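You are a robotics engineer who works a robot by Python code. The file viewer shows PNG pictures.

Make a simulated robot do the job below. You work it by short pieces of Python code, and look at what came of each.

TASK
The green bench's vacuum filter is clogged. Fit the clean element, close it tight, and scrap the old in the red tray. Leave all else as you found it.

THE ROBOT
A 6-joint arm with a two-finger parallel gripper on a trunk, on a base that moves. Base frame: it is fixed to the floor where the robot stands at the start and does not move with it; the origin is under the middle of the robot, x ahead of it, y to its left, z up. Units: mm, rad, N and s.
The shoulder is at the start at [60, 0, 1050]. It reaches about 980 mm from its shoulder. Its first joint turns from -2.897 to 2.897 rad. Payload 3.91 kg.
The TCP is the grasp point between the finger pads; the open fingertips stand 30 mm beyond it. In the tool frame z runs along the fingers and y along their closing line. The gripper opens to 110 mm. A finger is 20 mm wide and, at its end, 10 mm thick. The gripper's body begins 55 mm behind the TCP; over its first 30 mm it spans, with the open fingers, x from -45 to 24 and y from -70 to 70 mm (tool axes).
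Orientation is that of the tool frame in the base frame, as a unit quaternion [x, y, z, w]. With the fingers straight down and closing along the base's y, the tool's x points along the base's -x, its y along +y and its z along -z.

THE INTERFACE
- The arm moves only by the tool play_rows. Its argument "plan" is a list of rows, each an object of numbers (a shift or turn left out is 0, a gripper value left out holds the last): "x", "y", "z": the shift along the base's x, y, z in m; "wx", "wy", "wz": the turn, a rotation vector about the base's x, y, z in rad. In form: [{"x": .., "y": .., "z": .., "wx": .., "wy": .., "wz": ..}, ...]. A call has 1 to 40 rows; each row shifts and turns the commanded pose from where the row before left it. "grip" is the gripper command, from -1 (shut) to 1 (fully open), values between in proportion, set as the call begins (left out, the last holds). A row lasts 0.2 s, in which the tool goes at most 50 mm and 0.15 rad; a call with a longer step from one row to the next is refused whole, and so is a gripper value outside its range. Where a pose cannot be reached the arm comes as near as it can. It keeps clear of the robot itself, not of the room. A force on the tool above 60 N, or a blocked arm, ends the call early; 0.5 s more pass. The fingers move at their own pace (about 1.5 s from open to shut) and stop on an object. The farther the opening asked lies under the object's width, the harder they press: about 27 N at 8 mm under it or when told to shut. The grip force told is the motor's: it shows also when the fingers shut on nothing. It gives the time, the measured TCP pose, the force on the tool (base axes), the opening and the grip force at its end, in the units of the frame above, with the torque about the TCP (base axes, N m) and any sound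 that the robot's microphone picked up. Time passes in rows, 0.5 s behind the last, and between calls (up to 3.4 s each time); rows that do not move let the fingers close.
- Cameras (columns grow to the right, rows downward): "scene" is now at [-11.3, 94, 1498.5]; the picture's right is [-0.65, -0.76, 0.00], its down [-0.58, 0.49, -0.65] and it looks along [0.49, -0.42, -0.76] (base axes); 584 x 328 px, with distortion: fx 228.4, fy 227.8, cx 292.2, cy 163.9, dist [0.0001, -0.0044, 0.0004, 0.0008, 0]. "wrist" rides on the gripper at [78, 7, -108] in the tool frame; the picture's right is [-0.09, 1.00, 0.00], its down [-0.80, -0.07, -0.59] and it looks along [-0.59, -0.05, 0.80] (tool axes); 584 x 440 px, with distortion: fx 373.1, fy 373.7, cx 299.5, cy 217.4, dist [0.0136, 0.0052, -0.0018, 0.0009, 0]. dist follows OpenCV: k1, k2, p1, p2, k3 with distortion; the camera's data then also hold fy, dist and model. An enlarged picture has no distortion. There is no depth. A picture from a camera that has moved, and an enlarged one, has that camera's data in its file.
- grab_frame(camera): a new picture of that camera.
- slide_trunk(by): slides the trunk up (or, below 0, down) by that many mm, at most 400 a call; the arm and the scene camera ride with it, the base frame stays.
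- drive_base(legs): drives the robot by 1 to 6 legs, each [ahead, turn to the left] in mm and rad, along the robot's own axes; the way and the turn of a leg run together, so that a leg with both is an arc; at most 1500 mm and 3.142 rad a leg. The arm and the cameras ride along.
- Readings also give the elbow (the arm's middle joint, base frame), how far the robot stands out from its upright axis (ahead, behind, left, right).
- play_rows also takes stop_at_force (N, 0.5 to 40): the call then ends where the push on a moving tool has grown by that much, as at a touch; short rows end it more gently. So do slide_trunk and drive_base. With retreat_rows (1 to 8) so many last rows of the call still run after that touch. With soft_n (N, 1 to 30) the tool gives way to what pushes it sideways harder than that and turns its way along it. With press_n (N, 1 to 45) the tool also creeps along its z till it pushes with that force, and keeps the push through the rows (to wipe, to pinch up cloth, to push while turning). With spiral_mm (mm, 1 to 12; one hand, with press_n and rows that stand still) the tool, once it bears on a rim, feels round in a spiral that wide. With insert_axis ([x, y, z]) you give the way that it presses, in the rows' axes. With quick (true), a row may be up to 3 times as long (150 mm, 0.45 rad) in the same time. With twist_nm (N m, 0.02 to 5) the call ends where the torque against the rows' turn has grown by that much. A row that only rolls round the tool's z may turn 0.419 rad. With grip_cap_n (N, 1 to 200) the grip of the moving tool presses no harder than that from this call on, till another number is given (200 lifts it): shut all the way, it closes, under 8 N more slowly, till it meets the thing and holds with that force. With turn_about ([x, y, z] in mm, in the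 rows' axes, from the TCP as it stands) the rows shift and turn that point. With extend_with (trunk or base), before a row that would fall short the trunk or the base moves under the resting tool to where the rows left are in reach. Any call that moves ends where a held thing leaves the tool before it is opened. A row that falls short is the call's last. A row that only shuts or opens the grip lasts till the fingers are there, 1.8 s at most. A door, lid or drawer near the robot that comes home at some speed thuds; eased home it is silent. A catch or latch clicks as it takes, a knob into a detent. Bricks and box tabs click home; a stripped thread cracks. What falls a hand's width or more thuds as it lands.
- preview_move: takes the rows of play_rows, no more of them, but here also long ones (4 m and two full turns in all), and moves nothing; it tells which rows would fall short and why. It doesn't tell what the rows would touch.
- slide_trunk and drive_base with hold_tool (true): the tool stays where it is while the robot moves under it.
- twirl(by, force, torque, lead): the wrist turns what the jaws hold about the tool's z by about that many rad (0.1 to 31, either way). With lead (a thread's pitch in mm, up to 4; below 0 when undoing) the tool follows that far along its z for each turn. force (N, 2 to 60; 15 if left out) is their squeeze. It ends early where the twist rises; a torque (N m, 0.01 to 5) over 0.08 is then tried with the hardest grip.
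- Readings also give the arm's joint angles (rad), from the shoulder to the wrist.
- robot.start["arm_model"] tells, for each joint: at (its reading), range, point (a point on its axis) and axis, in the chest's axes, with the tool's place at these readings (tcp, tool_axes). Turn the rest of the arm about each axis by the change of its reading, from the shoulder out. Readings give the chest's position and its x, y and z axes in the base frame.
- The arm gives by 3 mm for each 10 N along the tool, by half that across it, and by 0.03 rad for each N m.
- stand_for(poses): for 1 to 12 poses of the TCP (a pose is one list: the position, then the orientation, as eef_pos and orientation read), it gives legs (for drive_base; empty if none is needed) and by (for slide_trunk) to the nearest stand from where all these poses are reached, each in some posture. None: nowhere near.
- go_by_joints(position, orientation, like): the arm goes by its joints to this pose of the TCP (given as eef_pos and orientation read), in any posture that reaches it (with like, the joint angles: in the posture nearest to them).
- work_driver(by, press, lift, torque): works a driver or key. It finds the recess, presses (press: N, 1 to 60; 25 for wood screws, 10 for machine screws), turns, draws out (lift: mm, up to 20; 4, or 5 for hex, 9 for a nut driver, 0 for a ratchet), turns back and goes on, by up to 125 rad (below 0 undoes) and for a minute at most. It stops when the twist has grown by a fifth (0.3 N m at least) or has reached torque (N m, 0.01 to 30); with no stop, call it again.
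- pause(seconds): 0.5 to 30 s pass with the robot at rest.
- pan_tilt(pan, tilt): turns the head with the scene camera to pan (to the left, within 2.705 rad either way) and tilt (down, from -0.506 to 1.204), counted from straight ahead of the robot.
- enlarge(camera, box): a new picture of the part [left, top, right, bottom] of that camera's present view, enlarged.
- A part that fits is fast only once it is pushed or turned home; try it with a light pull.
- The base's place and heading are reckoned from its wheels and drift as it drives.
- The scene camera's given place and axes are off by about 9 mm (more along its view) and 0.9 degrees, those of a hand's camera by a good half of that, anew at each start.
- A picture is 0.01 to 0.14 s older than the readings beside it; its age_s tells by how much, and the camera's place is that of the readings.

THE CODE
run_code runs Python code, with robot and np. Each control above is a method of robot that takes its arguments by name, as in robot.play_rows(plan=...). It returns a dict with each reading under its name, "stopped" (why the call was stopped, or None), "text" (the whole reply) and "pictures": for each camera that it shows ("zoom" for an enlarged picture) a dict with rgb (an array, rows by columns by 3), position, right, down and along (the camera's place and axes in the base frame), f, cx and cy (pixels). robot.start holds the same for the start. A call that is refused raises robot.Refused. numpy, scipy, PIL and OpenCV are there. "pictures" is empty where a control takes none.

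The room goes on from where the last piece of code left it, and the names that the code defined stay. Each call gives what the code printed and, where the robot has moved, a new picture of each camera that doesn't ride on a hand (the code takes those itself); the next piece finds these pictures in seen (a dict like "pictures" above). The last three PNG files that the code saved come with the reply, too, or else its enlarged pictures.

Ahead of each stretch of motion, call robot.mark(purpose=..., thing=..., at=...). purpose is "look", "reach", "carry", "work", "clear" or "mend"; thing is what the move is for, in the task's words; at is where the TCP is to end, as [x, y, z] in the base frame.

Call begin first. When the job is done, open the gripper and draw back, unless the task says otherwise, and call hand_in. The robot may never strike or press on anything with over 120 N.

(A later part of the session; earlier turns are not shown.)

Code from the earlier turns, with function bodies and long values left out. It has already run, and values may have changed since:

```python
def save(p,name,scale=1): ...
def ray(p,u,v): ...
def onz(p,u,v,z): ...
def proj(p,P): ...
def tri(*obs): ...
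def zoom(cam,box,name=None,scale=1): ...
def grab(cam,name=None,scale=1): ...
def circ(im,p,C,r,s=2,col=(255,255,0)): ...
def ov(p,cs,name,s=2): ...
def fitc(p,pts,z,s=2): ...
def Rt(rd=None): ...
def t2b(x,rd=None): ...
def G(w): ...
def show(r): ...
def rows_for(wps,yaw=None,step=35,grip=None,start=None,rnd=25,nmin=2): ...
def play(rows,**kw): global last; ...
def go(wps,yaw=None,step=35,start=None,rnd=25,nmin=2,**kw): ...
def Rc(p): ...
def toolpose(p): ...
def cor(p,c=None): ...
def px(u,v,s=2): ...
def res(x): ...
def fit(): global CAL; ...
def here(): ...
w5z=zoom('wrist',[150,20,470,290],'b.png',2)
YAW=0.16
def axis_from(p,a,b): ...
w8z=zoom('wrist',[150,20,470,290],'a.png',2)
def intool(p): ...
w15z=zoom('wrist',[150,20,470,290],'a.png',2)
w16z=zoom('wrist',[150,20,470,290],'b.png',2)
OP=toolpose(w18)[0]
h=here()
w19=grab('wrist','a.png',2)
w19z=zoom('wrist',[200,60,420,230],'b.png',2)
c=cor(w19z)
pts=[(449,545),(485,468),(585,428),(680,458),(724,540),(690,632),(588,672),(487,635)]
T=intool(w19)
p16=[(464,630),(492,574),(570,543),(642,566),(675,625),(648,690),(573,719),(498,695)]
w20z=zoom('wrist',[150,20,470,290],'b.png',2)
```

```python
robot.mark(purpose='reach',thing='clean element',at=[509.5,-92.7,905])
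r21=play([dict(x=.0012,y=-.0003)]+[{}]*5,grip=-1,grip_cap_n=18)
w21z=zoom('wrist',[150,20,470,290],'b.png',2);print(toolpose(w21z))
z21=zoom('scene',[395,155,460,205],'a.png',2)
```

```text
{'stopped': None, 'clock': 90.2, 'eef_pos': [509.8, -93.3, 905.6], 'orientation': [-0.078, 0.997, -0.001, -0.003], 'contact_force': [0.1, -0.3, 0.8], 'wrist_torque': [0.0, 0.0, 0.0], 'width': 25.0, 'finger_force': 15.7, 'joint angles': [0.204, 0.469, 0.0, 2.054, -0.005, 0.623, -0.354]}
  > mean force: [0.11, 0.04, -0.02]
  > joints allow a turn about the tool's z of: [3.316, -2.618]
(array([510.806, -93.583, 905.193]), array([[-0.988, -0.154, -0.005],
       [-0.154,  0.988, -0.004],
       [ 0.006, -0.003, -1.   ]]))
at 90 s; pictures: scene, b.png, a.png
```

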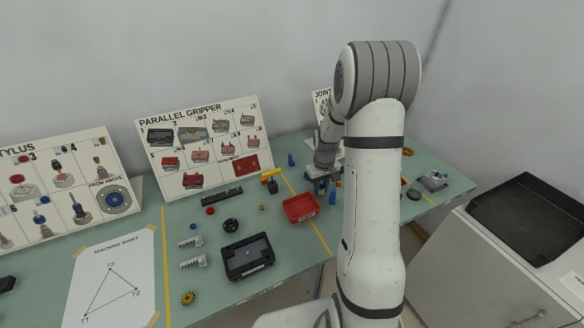

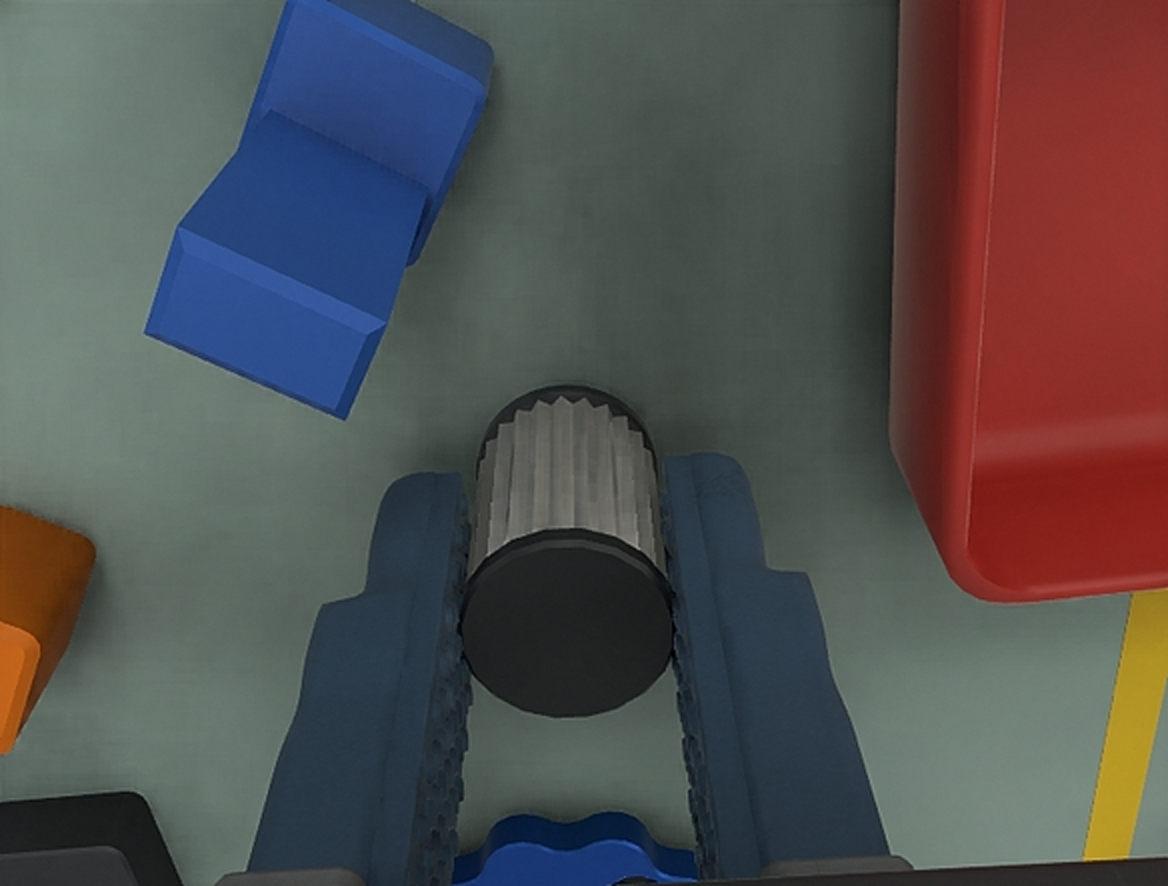

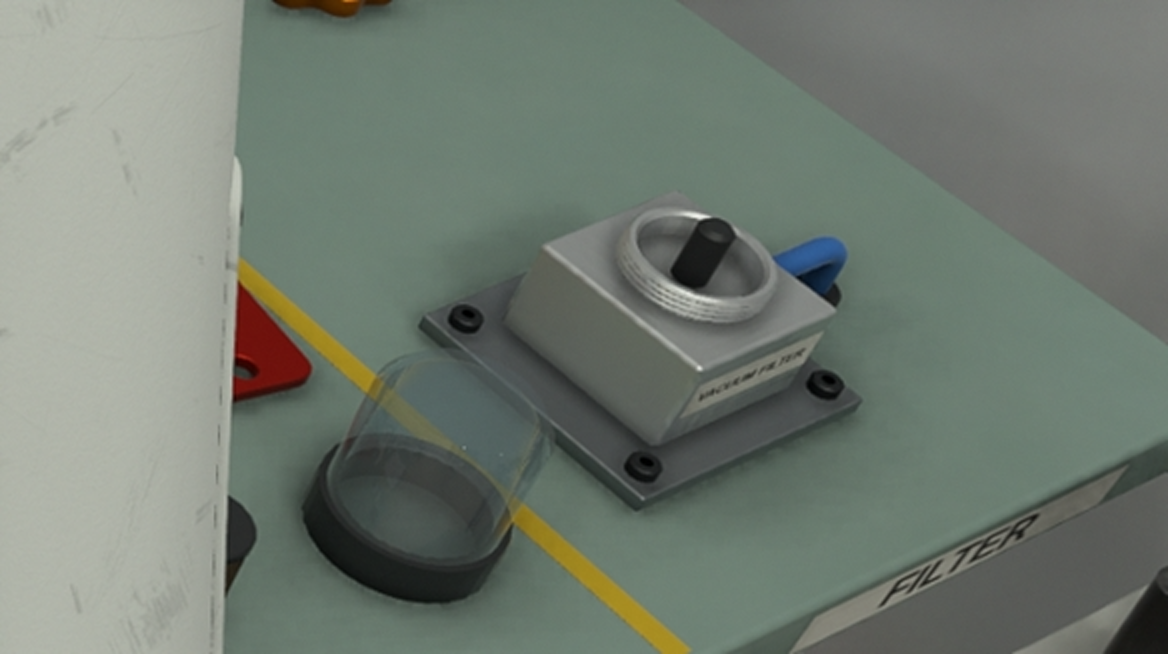

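```python
robot.mark(purpose='carry',thing='clean element',at=[456.2,-528.4,946])
h=here()
r22=go([[h[0],h[1],1000],[495,-260,1008],[456.2,-528.2,1002],[456.2,-528.2,974]],start=h,yaw=YAW,step=26,rnd=30)
w22z=zoom('wrist',[150,20,470,290],'b.png',2);print(toolpose(w22z))
```

```text
{'stopped': None, 'clock': 95.3, 'eef_pos': [454.1, -527.1, 975.6], 'orientation': [-0.083, 0.997, 0.002, 0.003], 'contact_force': [-0.2, 0.2, -0.1], 'wrist_torque': [-0.04, 0.0, -0.02], 'width': 25.0, 'finger_force': 16.0, 'joint angles': [0.932, 0.78, 0.0, 1.243, 0.005, 1.117, -1.1]}
  > joints allow a turn about the tool's z of: [4.014, -1.92]
(array([ 453.585, -526.368,  975.472]), array([[-0.987, -0.163,  0.005],
       [-0.163,  0.987,  0.003],
       [-0.005,  0.002, -1.   ]]))
at 95 s; pictures: scene, b.png
```

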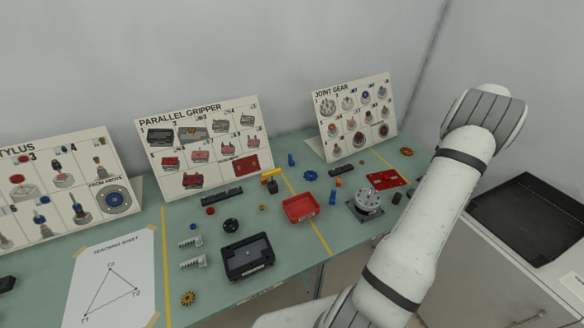

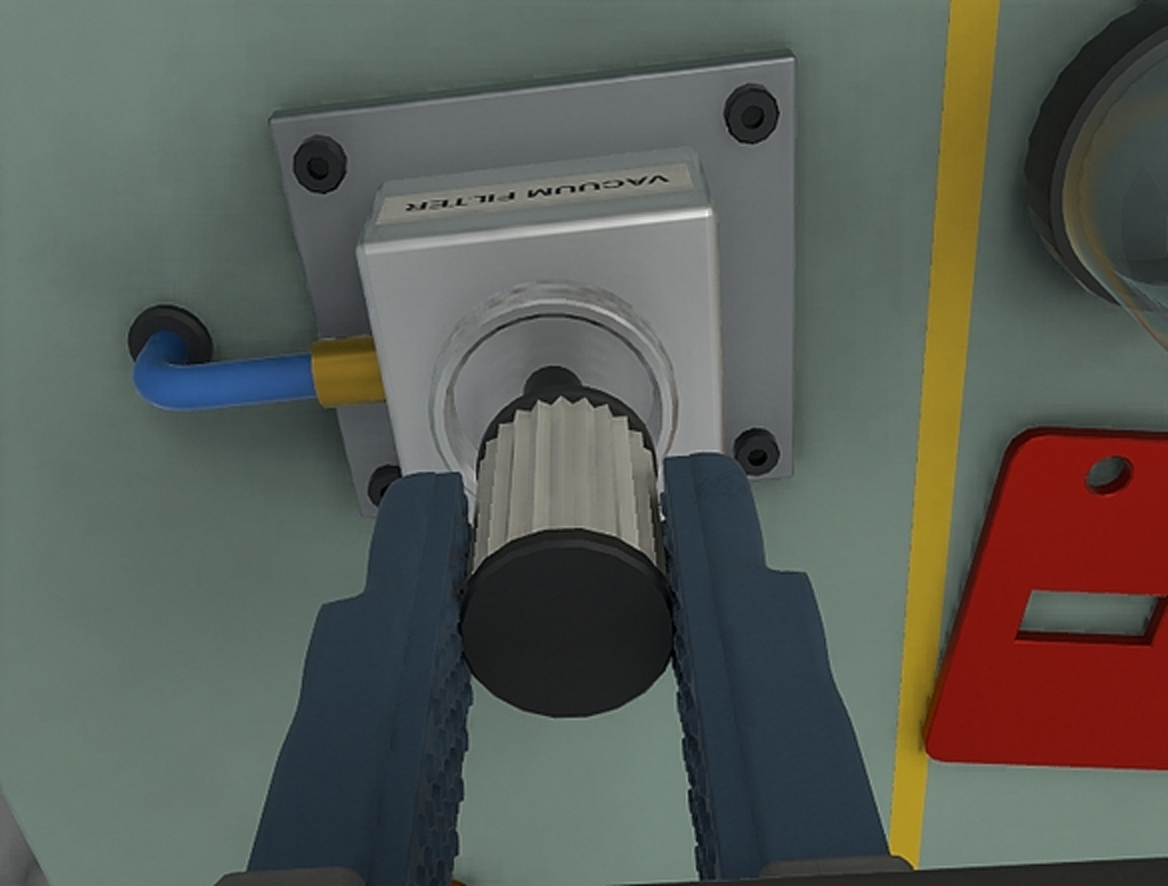

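```python
def elbot(p,pts):
    xy,r,e=fitc(intool(p),pts,47);t,Rr=toolpose(p);return (t+Rr@[*xy,47]),r,xy
def near(p,u,v,z=47,r=12.9):
    X=onz(intool(p),*px(u,v),z)-[r,0,0];t,Rr=toolpose(p);return t+Rr@X,X
for nm,p,a,b,e in [('15',w15z,(795,153),(305,210),(571,388)),('16',w16z,(758,95),(344,144),(566,391)),('22',w22z,(753,117),(318,167),(566,385))]:
    A=axis_from(p,a,b);E,X=near(p,*e);print(nm,A,E,X,A-E[:2])
print(fitc(cor(w22z),[(446,405),(478,340),(552,313),(628,337),(662,400)],907),fitc(cor(w16z),[(466,368),(497,306),(568,280),(640,303),(672,365)],907))
```

```text
15 [ 456.289 -527.259] [ 456.159 -526.547  899.144] [-0.538  1.43  47.   ] [ 0.13  -0.712]
16 [ 455.836 -528.209] [ 455.101 -528.119  940.812] [-0.928  0.709 47.   ] [ 0.734 -0.091]
22 [ 456.232 -527.856] [ 453.711 -525.468  928.474] [-0.041  0.775 47.   ] [ 2.521 -2.387]
(array([ 456.227, -527.916]), np.float64(17.28), np.float64(0.11)) (array([ 455.908, -528.326]), np.float64(17.29), np.float64(0.12))
at 95 s; pictures: none, as the robot has not moved
```

```python
robot.mark(purpose='carry',thing='clean element',at=[455.9,-528.4,946])
r23=play([dict(x=.0012,y=-.001,z=-.001,wy=.002),dict(x=.0011,y=-.001,z=-.002,wy=.002)]+[dict(z=-.0025)]*12,stop_at_force=6)
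w23z=zoom('wrist',[150,20,470,290],'b.png',2);print(toolpose(w23z))
```

```text
{'stopped': "stopped in row 8: the force on the tool changed by as much as was asked; the commanded pose now lies on the row's line, as far along as the tool got", 'clock': 97.4, 'eef_pos': [456.1, -530.0, 963.4], 'orientation': [-0.083, 0.997, 0.002, 0.002], 'contact_force': [-0.1, 1.1, 0.7], 'wrist_torque': [0.06, 0.02, 0.0], 'width': 25.0, 'finger_force': 16.1, 'joint angles': [0.93, 0.805, 0.0, 1.232, 0.005, 1.108, -1.098]}
  > joints allow a turn about the tool's z of: [4.014, -1.92]
  > stopped in row 8: the force on the tool changed by as much as was asked; the commanded pose now lies on the row's line, as far along as the tool got
(array([ 457.94 , -528.75 ,  963.068]), array([[-0.987, -0.163,  0.003],
       [-0.163,  0.987,  0.003],
       [-0.004,  0.003, -1.   ]]))
at 97 s; pictures: scene, b.png
```

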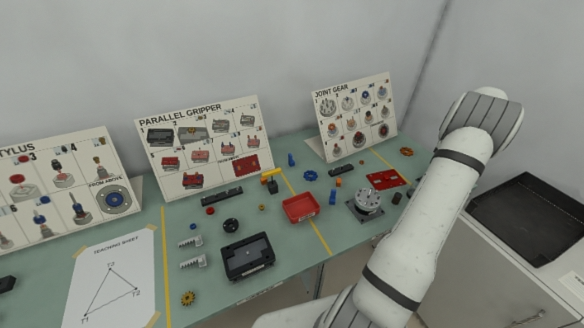

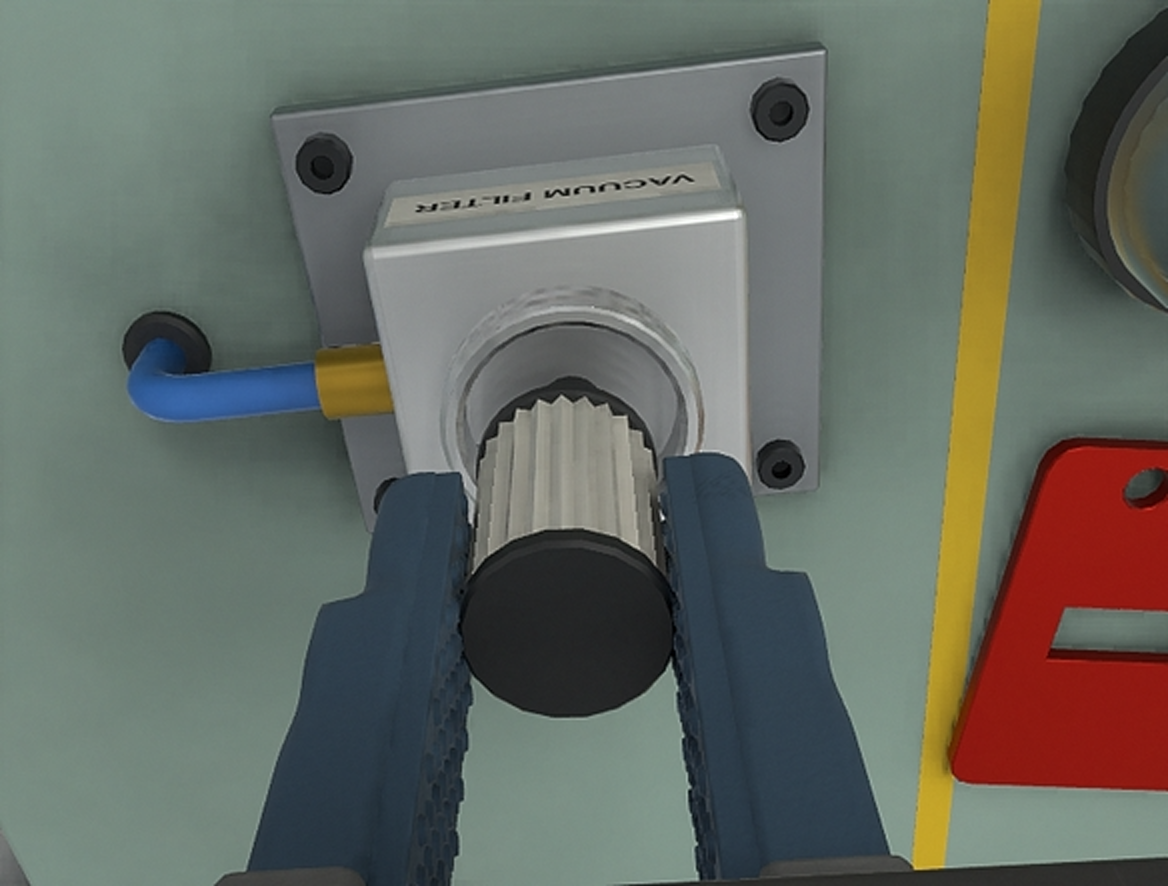

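```python
A=axis_from(w23z,(781,113),(322,166));E,X=near(w23z,566,385);print(A,E,X,A-E[:2])
print(fitc(cor(w23z),[(457,420),(492,350),(572,323),(650,348),(687,415)],907))
```

```text
[ 456.739 -527.727] [ 458.004 -527.828  916.07 ] [-0.041  0.775 47.   ] [-1.265  0.101]
(array([ 456.914, -527.942]), np.float64(17.26), np.float64(0.12))
at 97 s; pictures: none, as the robot has not moved
```

```python
robot.mark(purpose='carry',thing='clean element',at=[456.4,-528.4,946])
r24=play([dict(x=-.0015,y=.0003),dict(z=-.0005)]+[dict(z=-.0015)]*2+[dict(z=-.002)]*8,stop_at_force=6)
w24z=zoom('wrist',[150,20,470,290],'b.png',2);print(toolpose(w24z))
```

```text
{'stopped': "stopped in row 12: the force on the tool changed by as much as was asked; the commanded pose now lies on the row's line, as far along as the tool got", 'clock': 100.5, 'eef_pos': [455.0, -527.6, 945.1], 'orientation': [-0.083, 0.997, 0.001, 0.002], 'contact_force': [0.5, 4.0, 0.8], 'wrist_torque': [-0.01, -0.02, 0.0], 'width': 25.0, 'finger_force': 15.8, 'joint angles': [0.93, 0.819, 0.0, 1.255, 0.005, 1.068, -1.1]}
  > joints allow a turn about the tool's z of: [4.014, -1.92]
  > heard: snap
  > stopped in row 12: the force on the tool changed by as much as was asked; the commanded pose now lies on the row's line, as far along as the tool got
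(array([ 456.515, -527.829,  946.258]), array([[-0.986, -0.164,  0.006],
       [-0.164,  0.986,  0.001],
       [-0.006, -0.   , -1.   ]]))
at 101 s; pictures: scene, b.png
```

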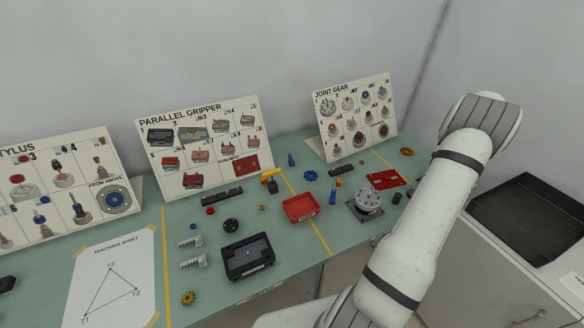

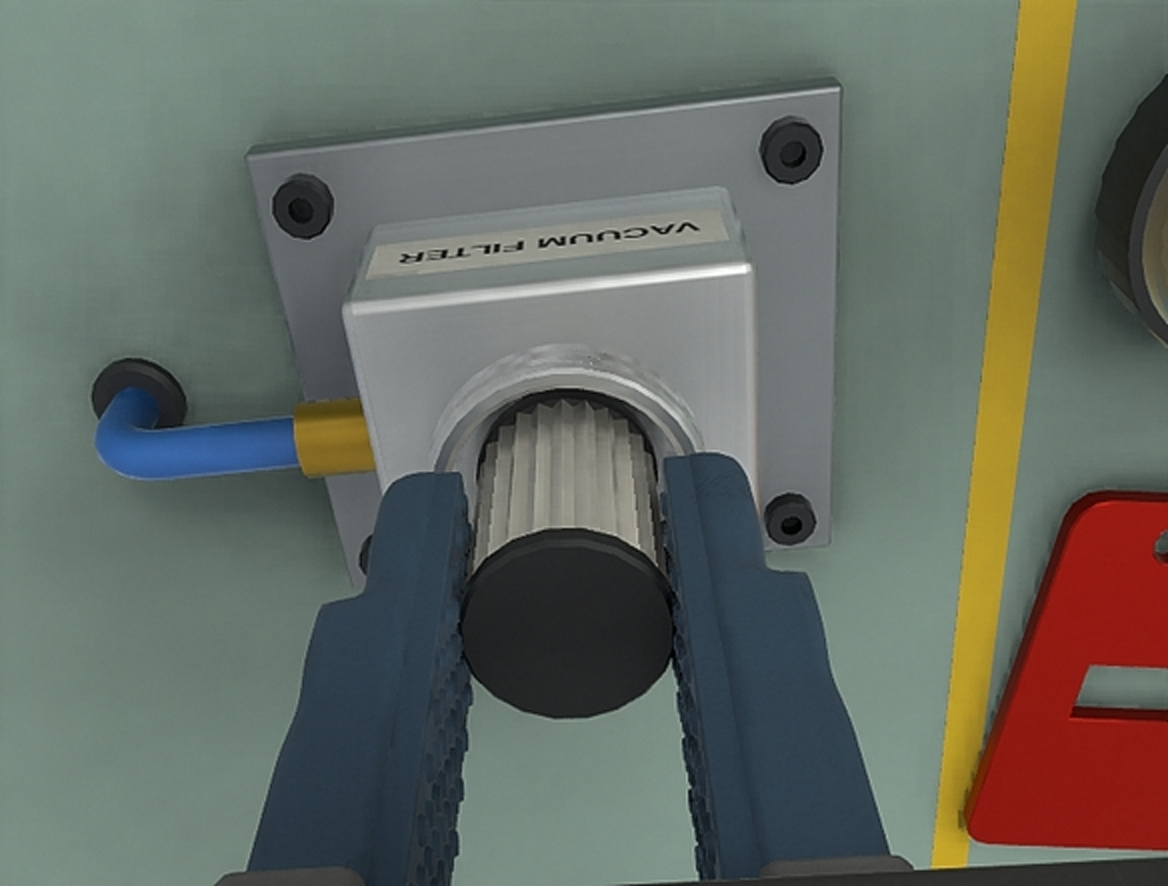

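```python
robot.mark(purpose='work',thing='clean element',at=[456.5,-527.8,947])
r25=play([dict(z=.0011),{},{},{}])
w25z=zoom('wrist',[150,20,470,290],'b.png',2);print(toolpose(w25z))
```

```text
{'stopped': None, 'clock': 101.4, 'eef_pos': [455.2, -527.5, 945.1], 'orientation': [-0.083, 0.997, 0.001, 0.002], 'contact_force': [1.2, 3.2, -2.2], 'wrist_torque': [-0.04, 0.0, 0.0], 'width': 25.0, 'finger_force': 16.0, 'joint angles': [0.93, 0.819, 0.0, 1.255, 0.005, 1.068, -1.098]}
  > mean force: [1.14, 3.63, -2.37]
  > joints allow a turn about the tool's z of: [4.014, -1.92]
(array([ 456.767, -527.748,  946.221]), array([[-0.986, -0.164,  0.005],
       [-0.164,  0.986,  0.   ],
       [-0.005, -0.   , -1.   ]]))
at 101 s; pictures: scene, b.png
```

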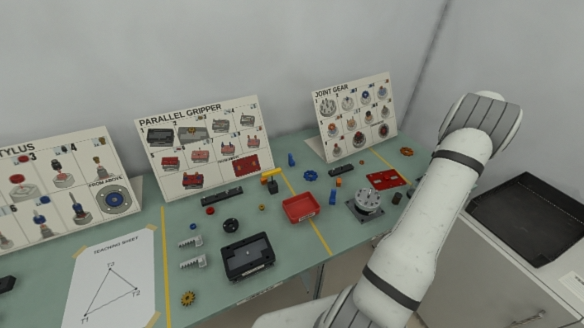

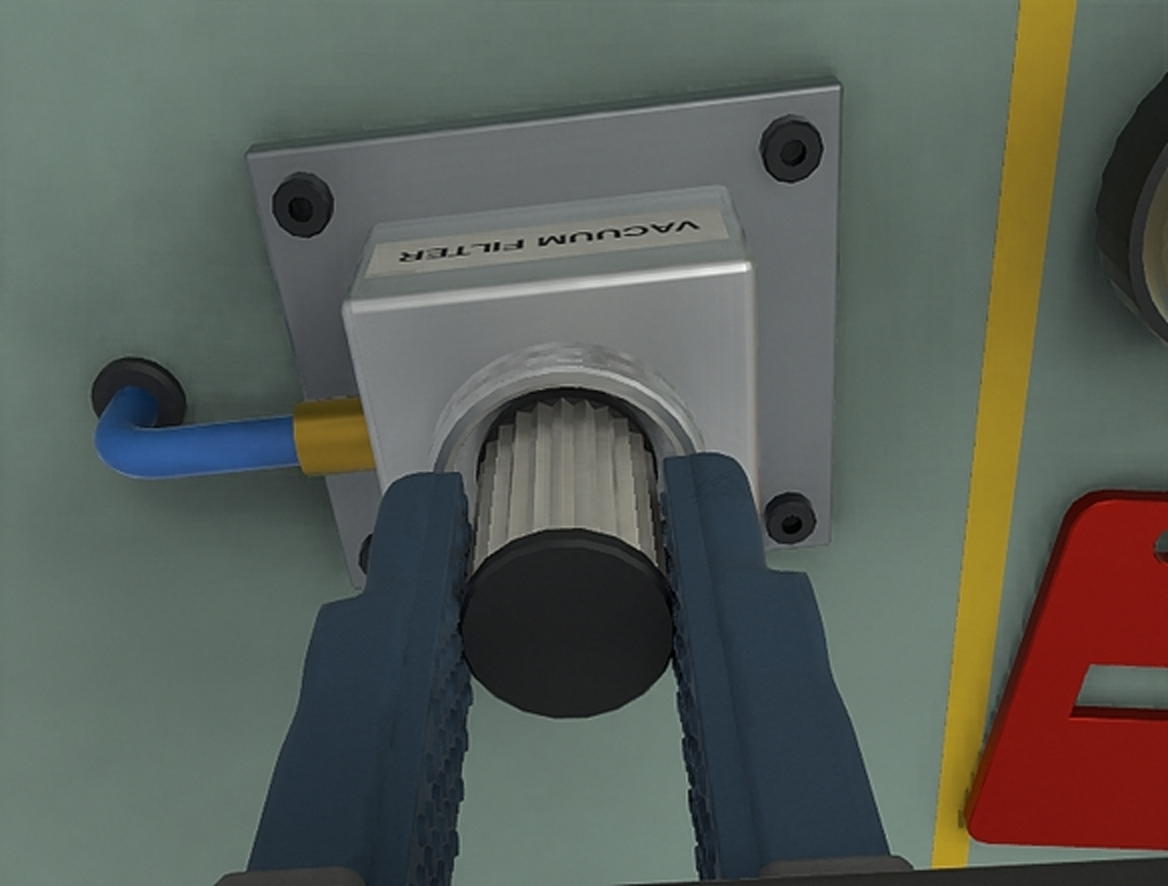

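```python
robot.mark(purpose='clear',thing='clean element',at=[456.5,-527.8,990])
play([{}],grip=G(64),grip_cap_n=200)
robot.mark(purpose='reach',thing='vacuum filter bowl',at=[418.3,-423,909])
h=here()
r26=go([[h[0],h[1],996],[418.3,-423,990],[418.3,-423,909]],start=h+[0,-.5,.8],yaw=YAW,step=19,rnd=22)
w26=grab('wrist','a.png',2)
w26z=zoom('wrist',[150,20,470,290],'b.png',2);print(toolpose(w26z))
```

```text
{'stopped': None, 'clock': 102.8, 'eef_pos': [455.5, -527.5, 944.9], 'orientation': [-0.083, 0.997, 0.0, 0.002], 'contact_force': [-0.6, -0.6, -1.4], 'wrist_torque': [0.02, 0.02, 0.03], 'width': 63.8, 'finger_force': 0.1, 'joint angles': [0.93, 0.819, 0.0, 1.255, 0.003, 1.066, -1.096]}
  > mean force: [0.0, 0.29, 0.02]
  > joints allow a turn about the tool's z of: [4.014, -1.92]
{'stopped': None, 'clock': 106.1, 'eef_pos': [417.9, -423.5, 911.5], 'orientation': [-0.078, 0.997, 0.002, -0.003], 'contact_force': [0.3, 0.7, 0.3], 'wrist_torque': [-0.04, 0.01, 0.0], 'width': 63.8, 'finger_force': 0.1, 'joint angles': [0.869, 0.632, 0.0, 1.723, -0.003, 0.792, -1.023]}
  > joints allow a turn about the tool's z of: [4.014, -1.92]
(array([ 419.395, -423.622,  911.983]), array([[-0.988, -0.154, -0.004],
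       [-0.154,  0.988,  0.001],
       [ 0.004,  0.002, -1.   ]]))
at 106 s; pictures: scene, a.png, b.png
```

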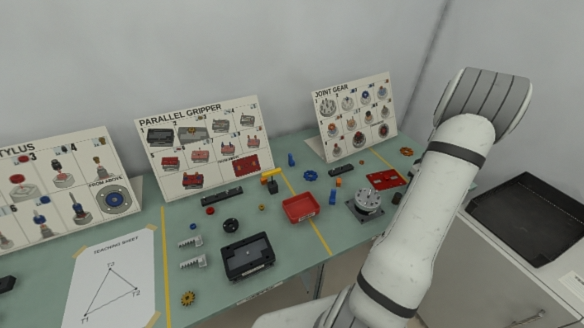

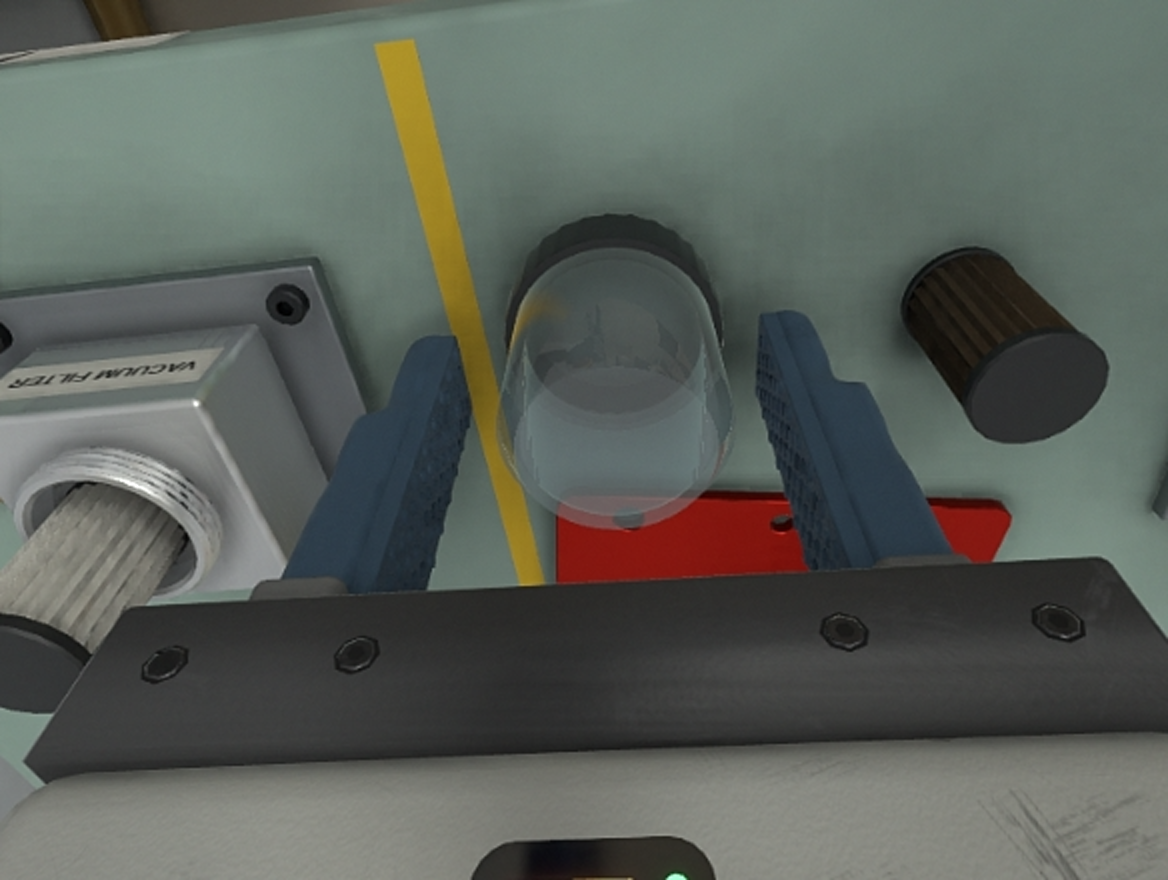

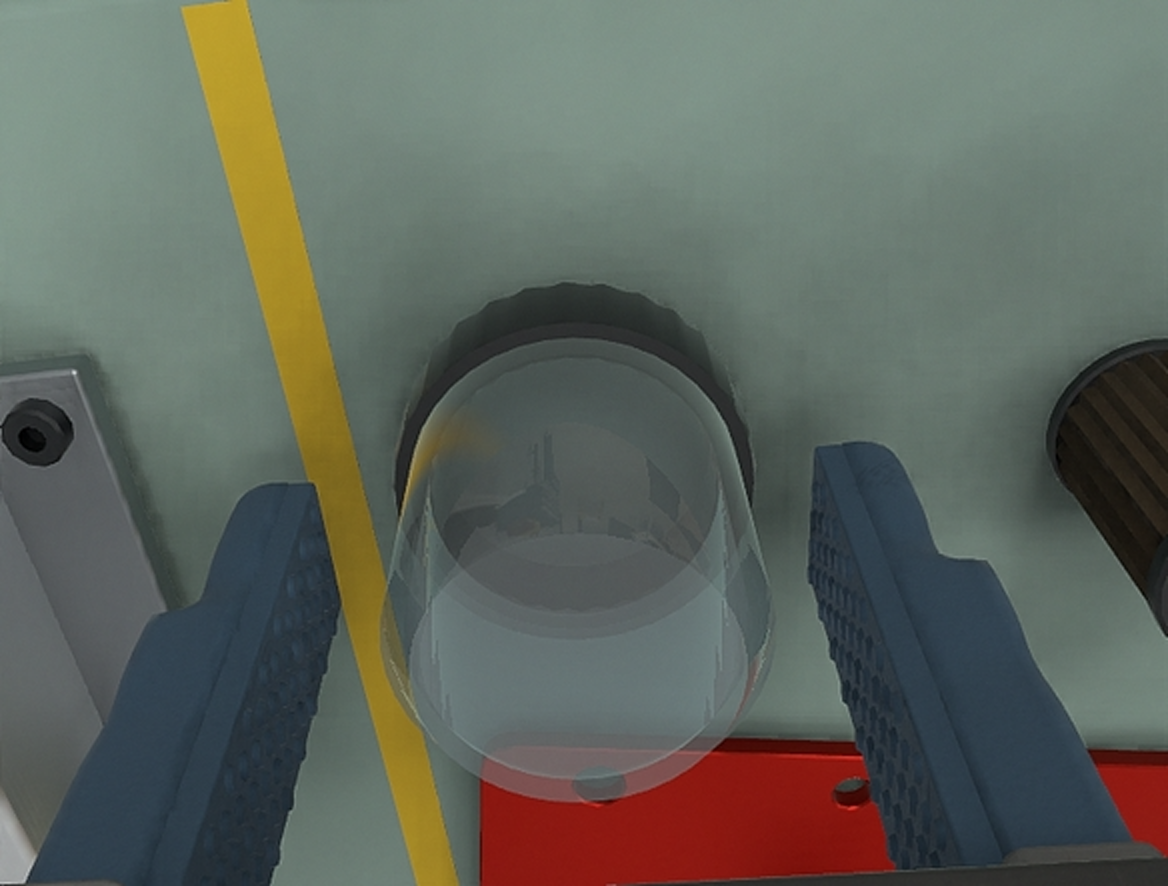

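```python
robot.mark(purpose='reach',thing='vacuum filter bowl',at=[419,-423,909.5])
r27=play([dict(x=-.0003,y=.0007,z=-.0025)]+[{}]*4,grip=-1)
w27z=zoom('wrist',[150,20,470,290],'a.png',2);print(toolpose(w27z))
if r27['finger_force']>20 and 43<r27['width']<48:
    robot.mark(purpose='carry',thing='vacuum filter bowl',at=[456.4,-528,957])
    h=here()
    r28=go([[h[0],h[1],1015],[456.4,-528,1018],[456.4,-528,969]],start=h,step=16,rnd=18)
    w28z=zoom('wrist',[150,20,470,290],'b.png',2);print(toolpose(w28z))
```

```text
{'stopped': None, 'clock': 107.2, 'eef_pos': [418.4, -423.0, 909.5], 'orientation': [-0.078, 0.997, 0.001, -0.003], 'contact_force': [0.6, 0.9, 0.1], 'wrist_torque': [0.01, 0.02, 0.02], 'width': 45.9, 'finger_force': 26.8, 'joint angles': [0.867, 0.634, 0.0, 1.726, -0.005, 0.785, -1.021]}
  > mean force: [-0.31, 0.1, 1.01]
  > joints allow a turn about the tool's z of: [4.014, -1.92]
(array([ 418.432, -422.336,  907.604]), array([[-0.988, -0.155, -0.004],
       [-0.155,  0.988, -0.   ],
       [ 0.004,  0.   , -1.   ]]))
{'stopped': None, 'clock': 111.2, 'eef_pos': [455.8, -530.5, 969.4], 'orientation': [-0.078, 0.997, 0.001, -0.003], 'contact_force': [-0.6, 0.0, -0.7], 'wrist_torque': [-0.01, 0.0, -0.02], 'width': 45.9, 'finger_force': 26.6, 'joint angles': [0.929, 0.799, 0.0, 1.225, -0.003, 1.121, -1.082]}
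  > joints allow a turn about the tool's z of: [4.014, -1.92]
(array([ 458.168, -528.693,  970.132]), array([[-0.988, -0.154, -0.003],
       [-0.154,  0.988,  0.001],
       [ 0.003,  0.001, -1.   ]]))
at 111 s; pictures: scene, a.png, b.png
```

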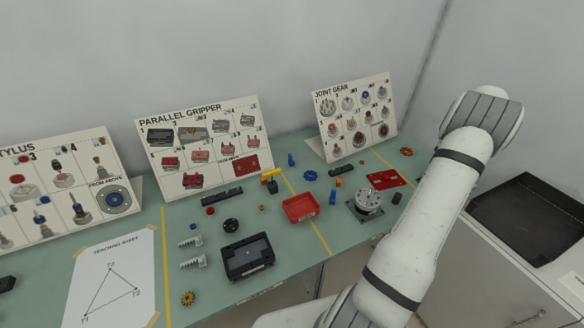

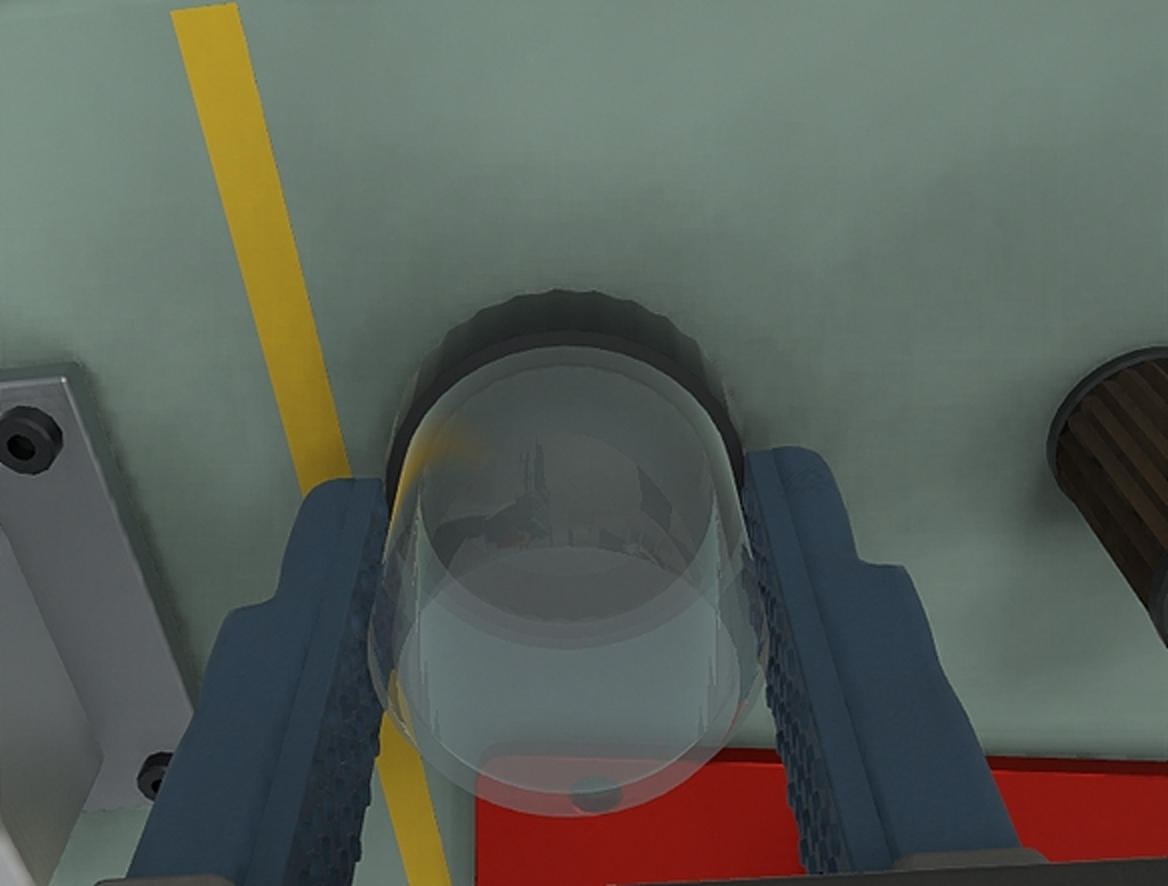

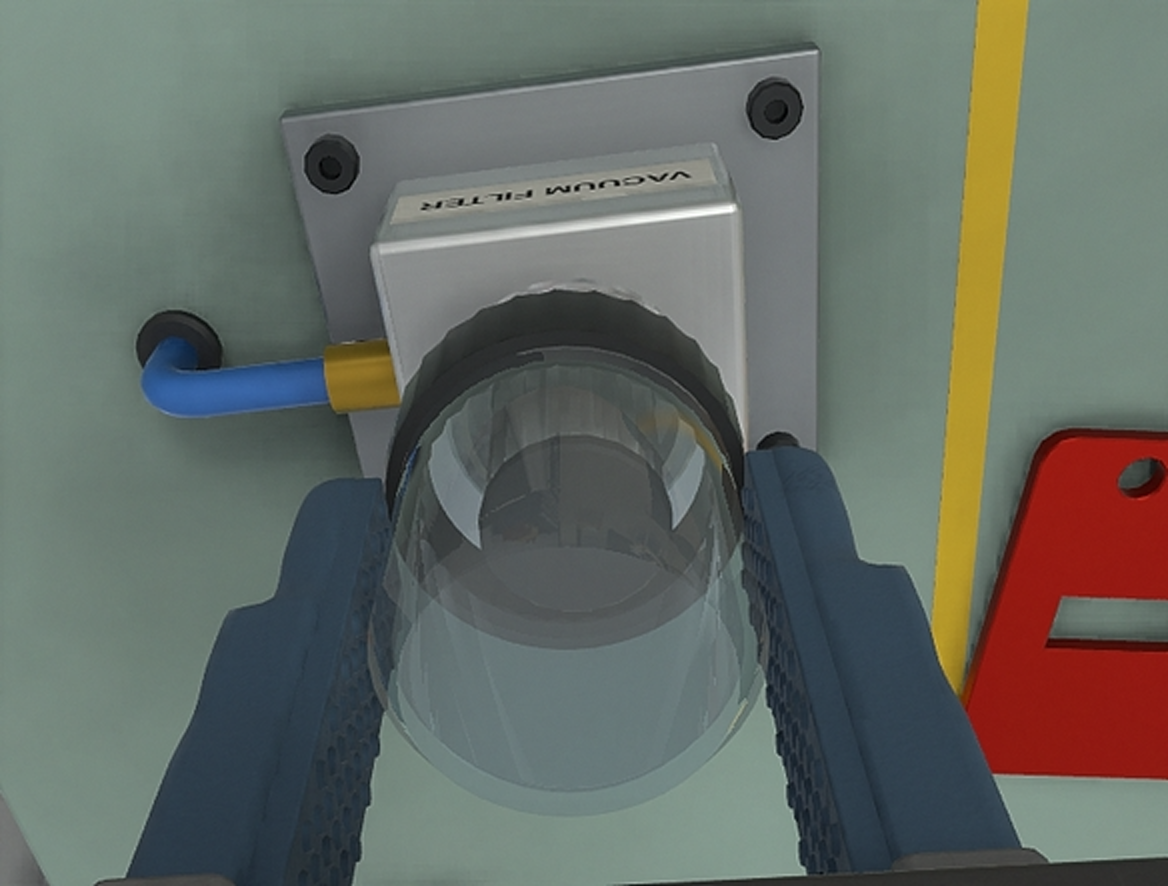

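```python
for nm,p,a,b,e,z in [('8',w8z,(781,140),(310,198),(567,297),49.5),('5',w5z,(786,121),(328,175),(567,290),51),('28',w28z,(776,111),(330,167),(566,290),50.5)]:
    A=axis_from(p,a,b);E,X=near(p,*e,z=z,r=25.5);print(nm,A,E,X,A-E[:2])
```

```text
8 [ 456.401 -528.508] [ 456.449 -526.689  904.791] [-1.161  1.774 49.5  ] [-0.048 -1.819]
5 [ 457.061 -528.449] [ 457.235 -527.67   912.449] [-0.749  1.812 51.   ] [-0.174 -0.779]
28 [ 457.942 -527.312] [ 458.281 -526.898  919.632] [-0.557  1.689 50.5  ] [-0.339 -0.414]
at 111 s; pictures: none, as the robot has not moved
```

```python
robot.mark(purpose='carry',thing='vacuum filter bowl',at=[457,-527.6,956])
r29=play([dict(x=-.0004,y=.0012,z=-.0015)]+[dict(z=-.002)]*9,stop_at_force=5)
w29z=zoom('wrist',[150,20,470,290],'b.png',2);print(toolpose(w29z))
```

```text
{'stopped': "stopped in row 8: the force on the tool changed by as much as was asked; the commanded pose now lies on the row's line, as far along as the tool got", 'clock': 113.3, 'eef_pos': [454.7, -528.5, 955.4], 'orientation': [-0.077, 0.997, 0.003, -0.003], 'contact_force': [0.3, 1.7, 1.9], 'wrist_torque': [-0.15, 0.05, 0.02], 'width': 45.7, 'finger_force': 27.1, 'joint angles': [0.929, 0.812, 0.0, 1.239, -0.003, 1.098, -1.082]}
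  > joints allow a turn about the tool's z of: [4.014, -1.92]
  > stopped in row 8: the force on the tool changed by as much as was asked; the commanded pose now lies on the row's line, as far along as the tool got
(array([ 456.189, -528.396,  955.275]), array([[-0.988, -0.156, -0.007],
       [-0.156,  0.988,  0.003],
       [ 0.006,  0.004, -1.   ]]))
at 113 s; pictures: scene, b.png
```

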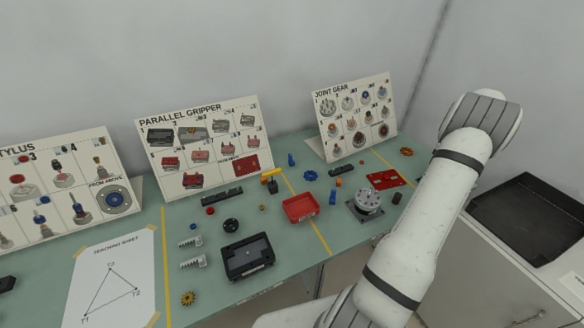

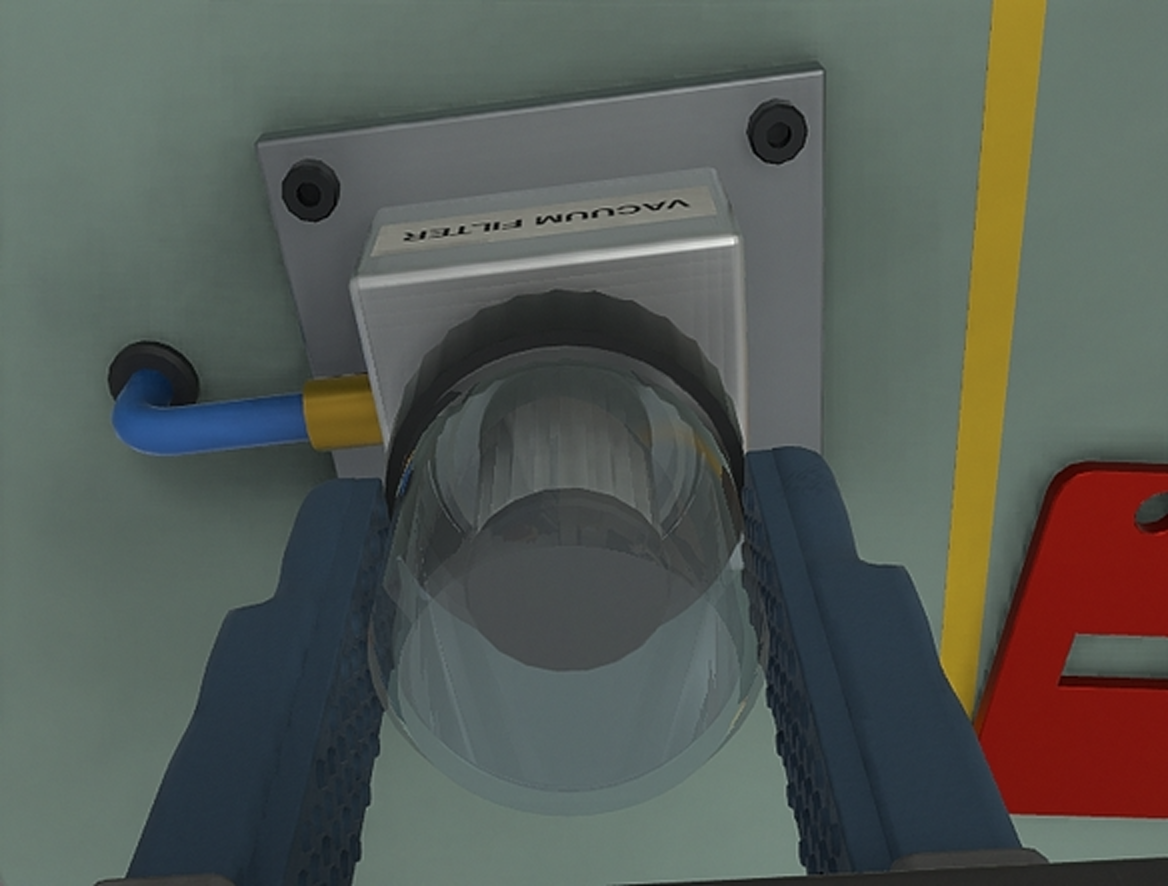

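```python
robot.mark(purpose='work',thing='vacuum filter bowl',at=[456.2,-528.2,950])
last=robot.twirl(by=24,force=25,lead=2.0);r30=last;show(last)
w30=grab('wrist','a.png',2)
w30z=zoom('wrist',[150,20,470,290],'b.png',2);print(toolpose(w30z))
```

```text
{'stopped': 'it turns too hard, or the strokes slip, at about 0.36 N m', 'clock': 162.0, 'eef_pos': [455.6, -528.6, 948.3], 'orientation': [0.396, 0.918, -0.003, -0.002], 'contact_force': [0.1, 0.1, 0.6], 'wrist_torque': [0.01, 0.0, 0.03], 'width': 70.2, 'finger_force': 0.1, 'joint angles': [0.927, 0.815, 0.0, 1.253, -0.007, 1.073, -0.108]}
  > mean force: [-0.3, -0.14, 0.15]
  > fingers rolled: 18.745
  > strokes: 9
  > stopped: it turns too hard, or the strokes slip, at about 0.36 N m
(array([ 455.566, -529.044,  948.548]), array([[-0.685,  0.729, -0.005],
       [ 0.729,  0.685, -0.005],
       [ 0.   , -0.007, -1.   ]]))
at 162 s; pictures: scene, a.png, b.png
```

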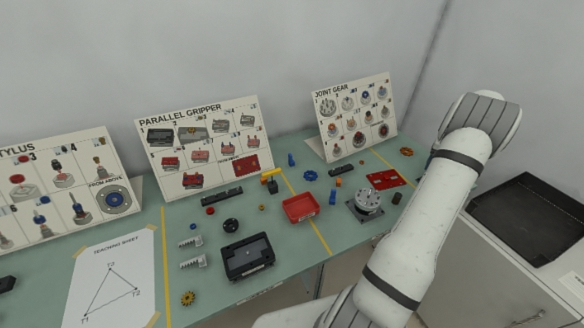

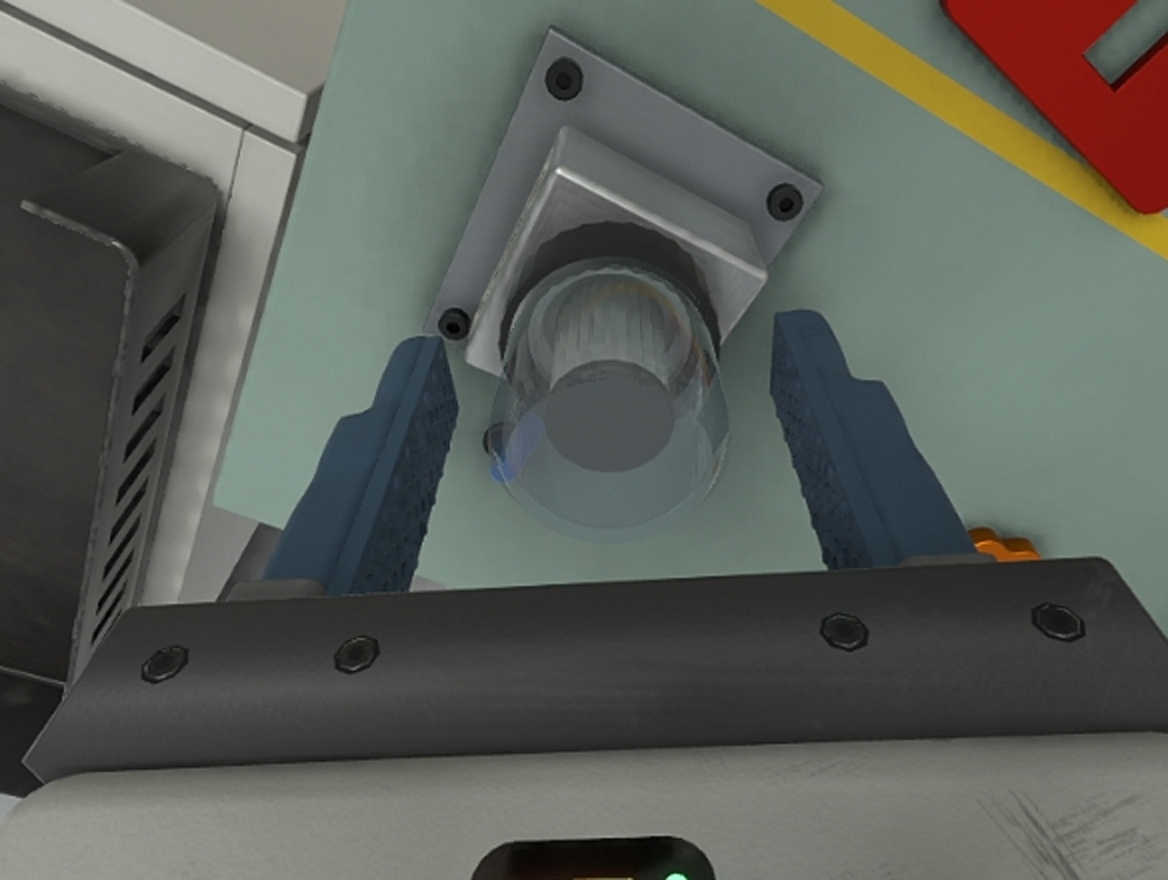

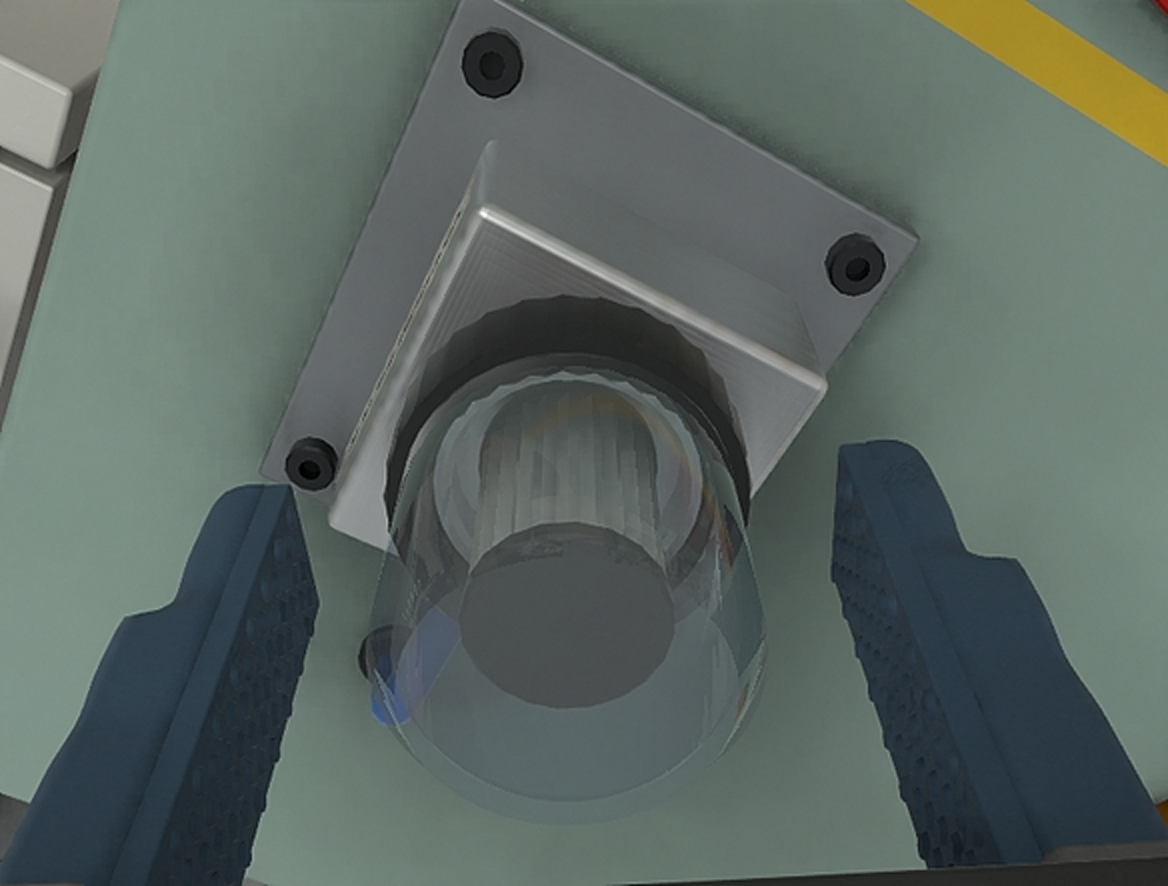

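```python
robot.mark(purpose='work',thing='vacuum filter bowl',at=[455.6,-528.8,948.5])
r31=play([{}],grip=-1,grip_cap_n=200)
w31z=zoom('wrist',[230,85,390,205],'a.png',2)
r32=play([dict(wz=-.012)]*25,twist_nm=0.7)
w32z=zoom('wrist',[230,85,390,205],'b.png',2);print(toolpose(w32z))
```

```text
{'stopped': None, 'clock': 163.3, 'eef_pos': [455.0, -529.5, 949.5], 'orientation': [0.395, 0.919, -0.003, -0.003], 'contact_force': [0.0, -0.4, 1.0], 'wrist_torque': [0.01, 0.0, -0.02], 'width': 46.1, 'finger_force': 26.9, 'joint angles': [0.927, 0.815, 0.0, 1.251, -0.007, 1.075, -0.11]}
  > mean force: [-0.07, 0.03, 0.34]
  > joints allow a turn about the tool's z of: [2.967, -2.793]
{'stopped': None, 'clock': 169.7, 'eef_pos': [454.9, -530.4, 950.0], 'orientation': [0.522, 0.853, 0.0, -0.001], 'contact_force': [-0.5, -0.7, 1.4], 'wrist_torque': [0.02, 0.0, 0.36], 'width': 45.2, 'finger_force': 23.6, 'joint angles': [0.929, 0.817, 0.0, 1.248, -0.002, 1.079, 0.169]}
  > joints allow a turn about the tool's z of: [2.793, -3.142]
(array([ 455.519, -528.204,  948.417]), array([[-0.454,  0.891, -0.002],
       [ 0.891,  0.454, -0.001],
       [ 0.   , -0.003, -1.   ]]))
at 170 s; pictures: scene, a.png, b.png
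```

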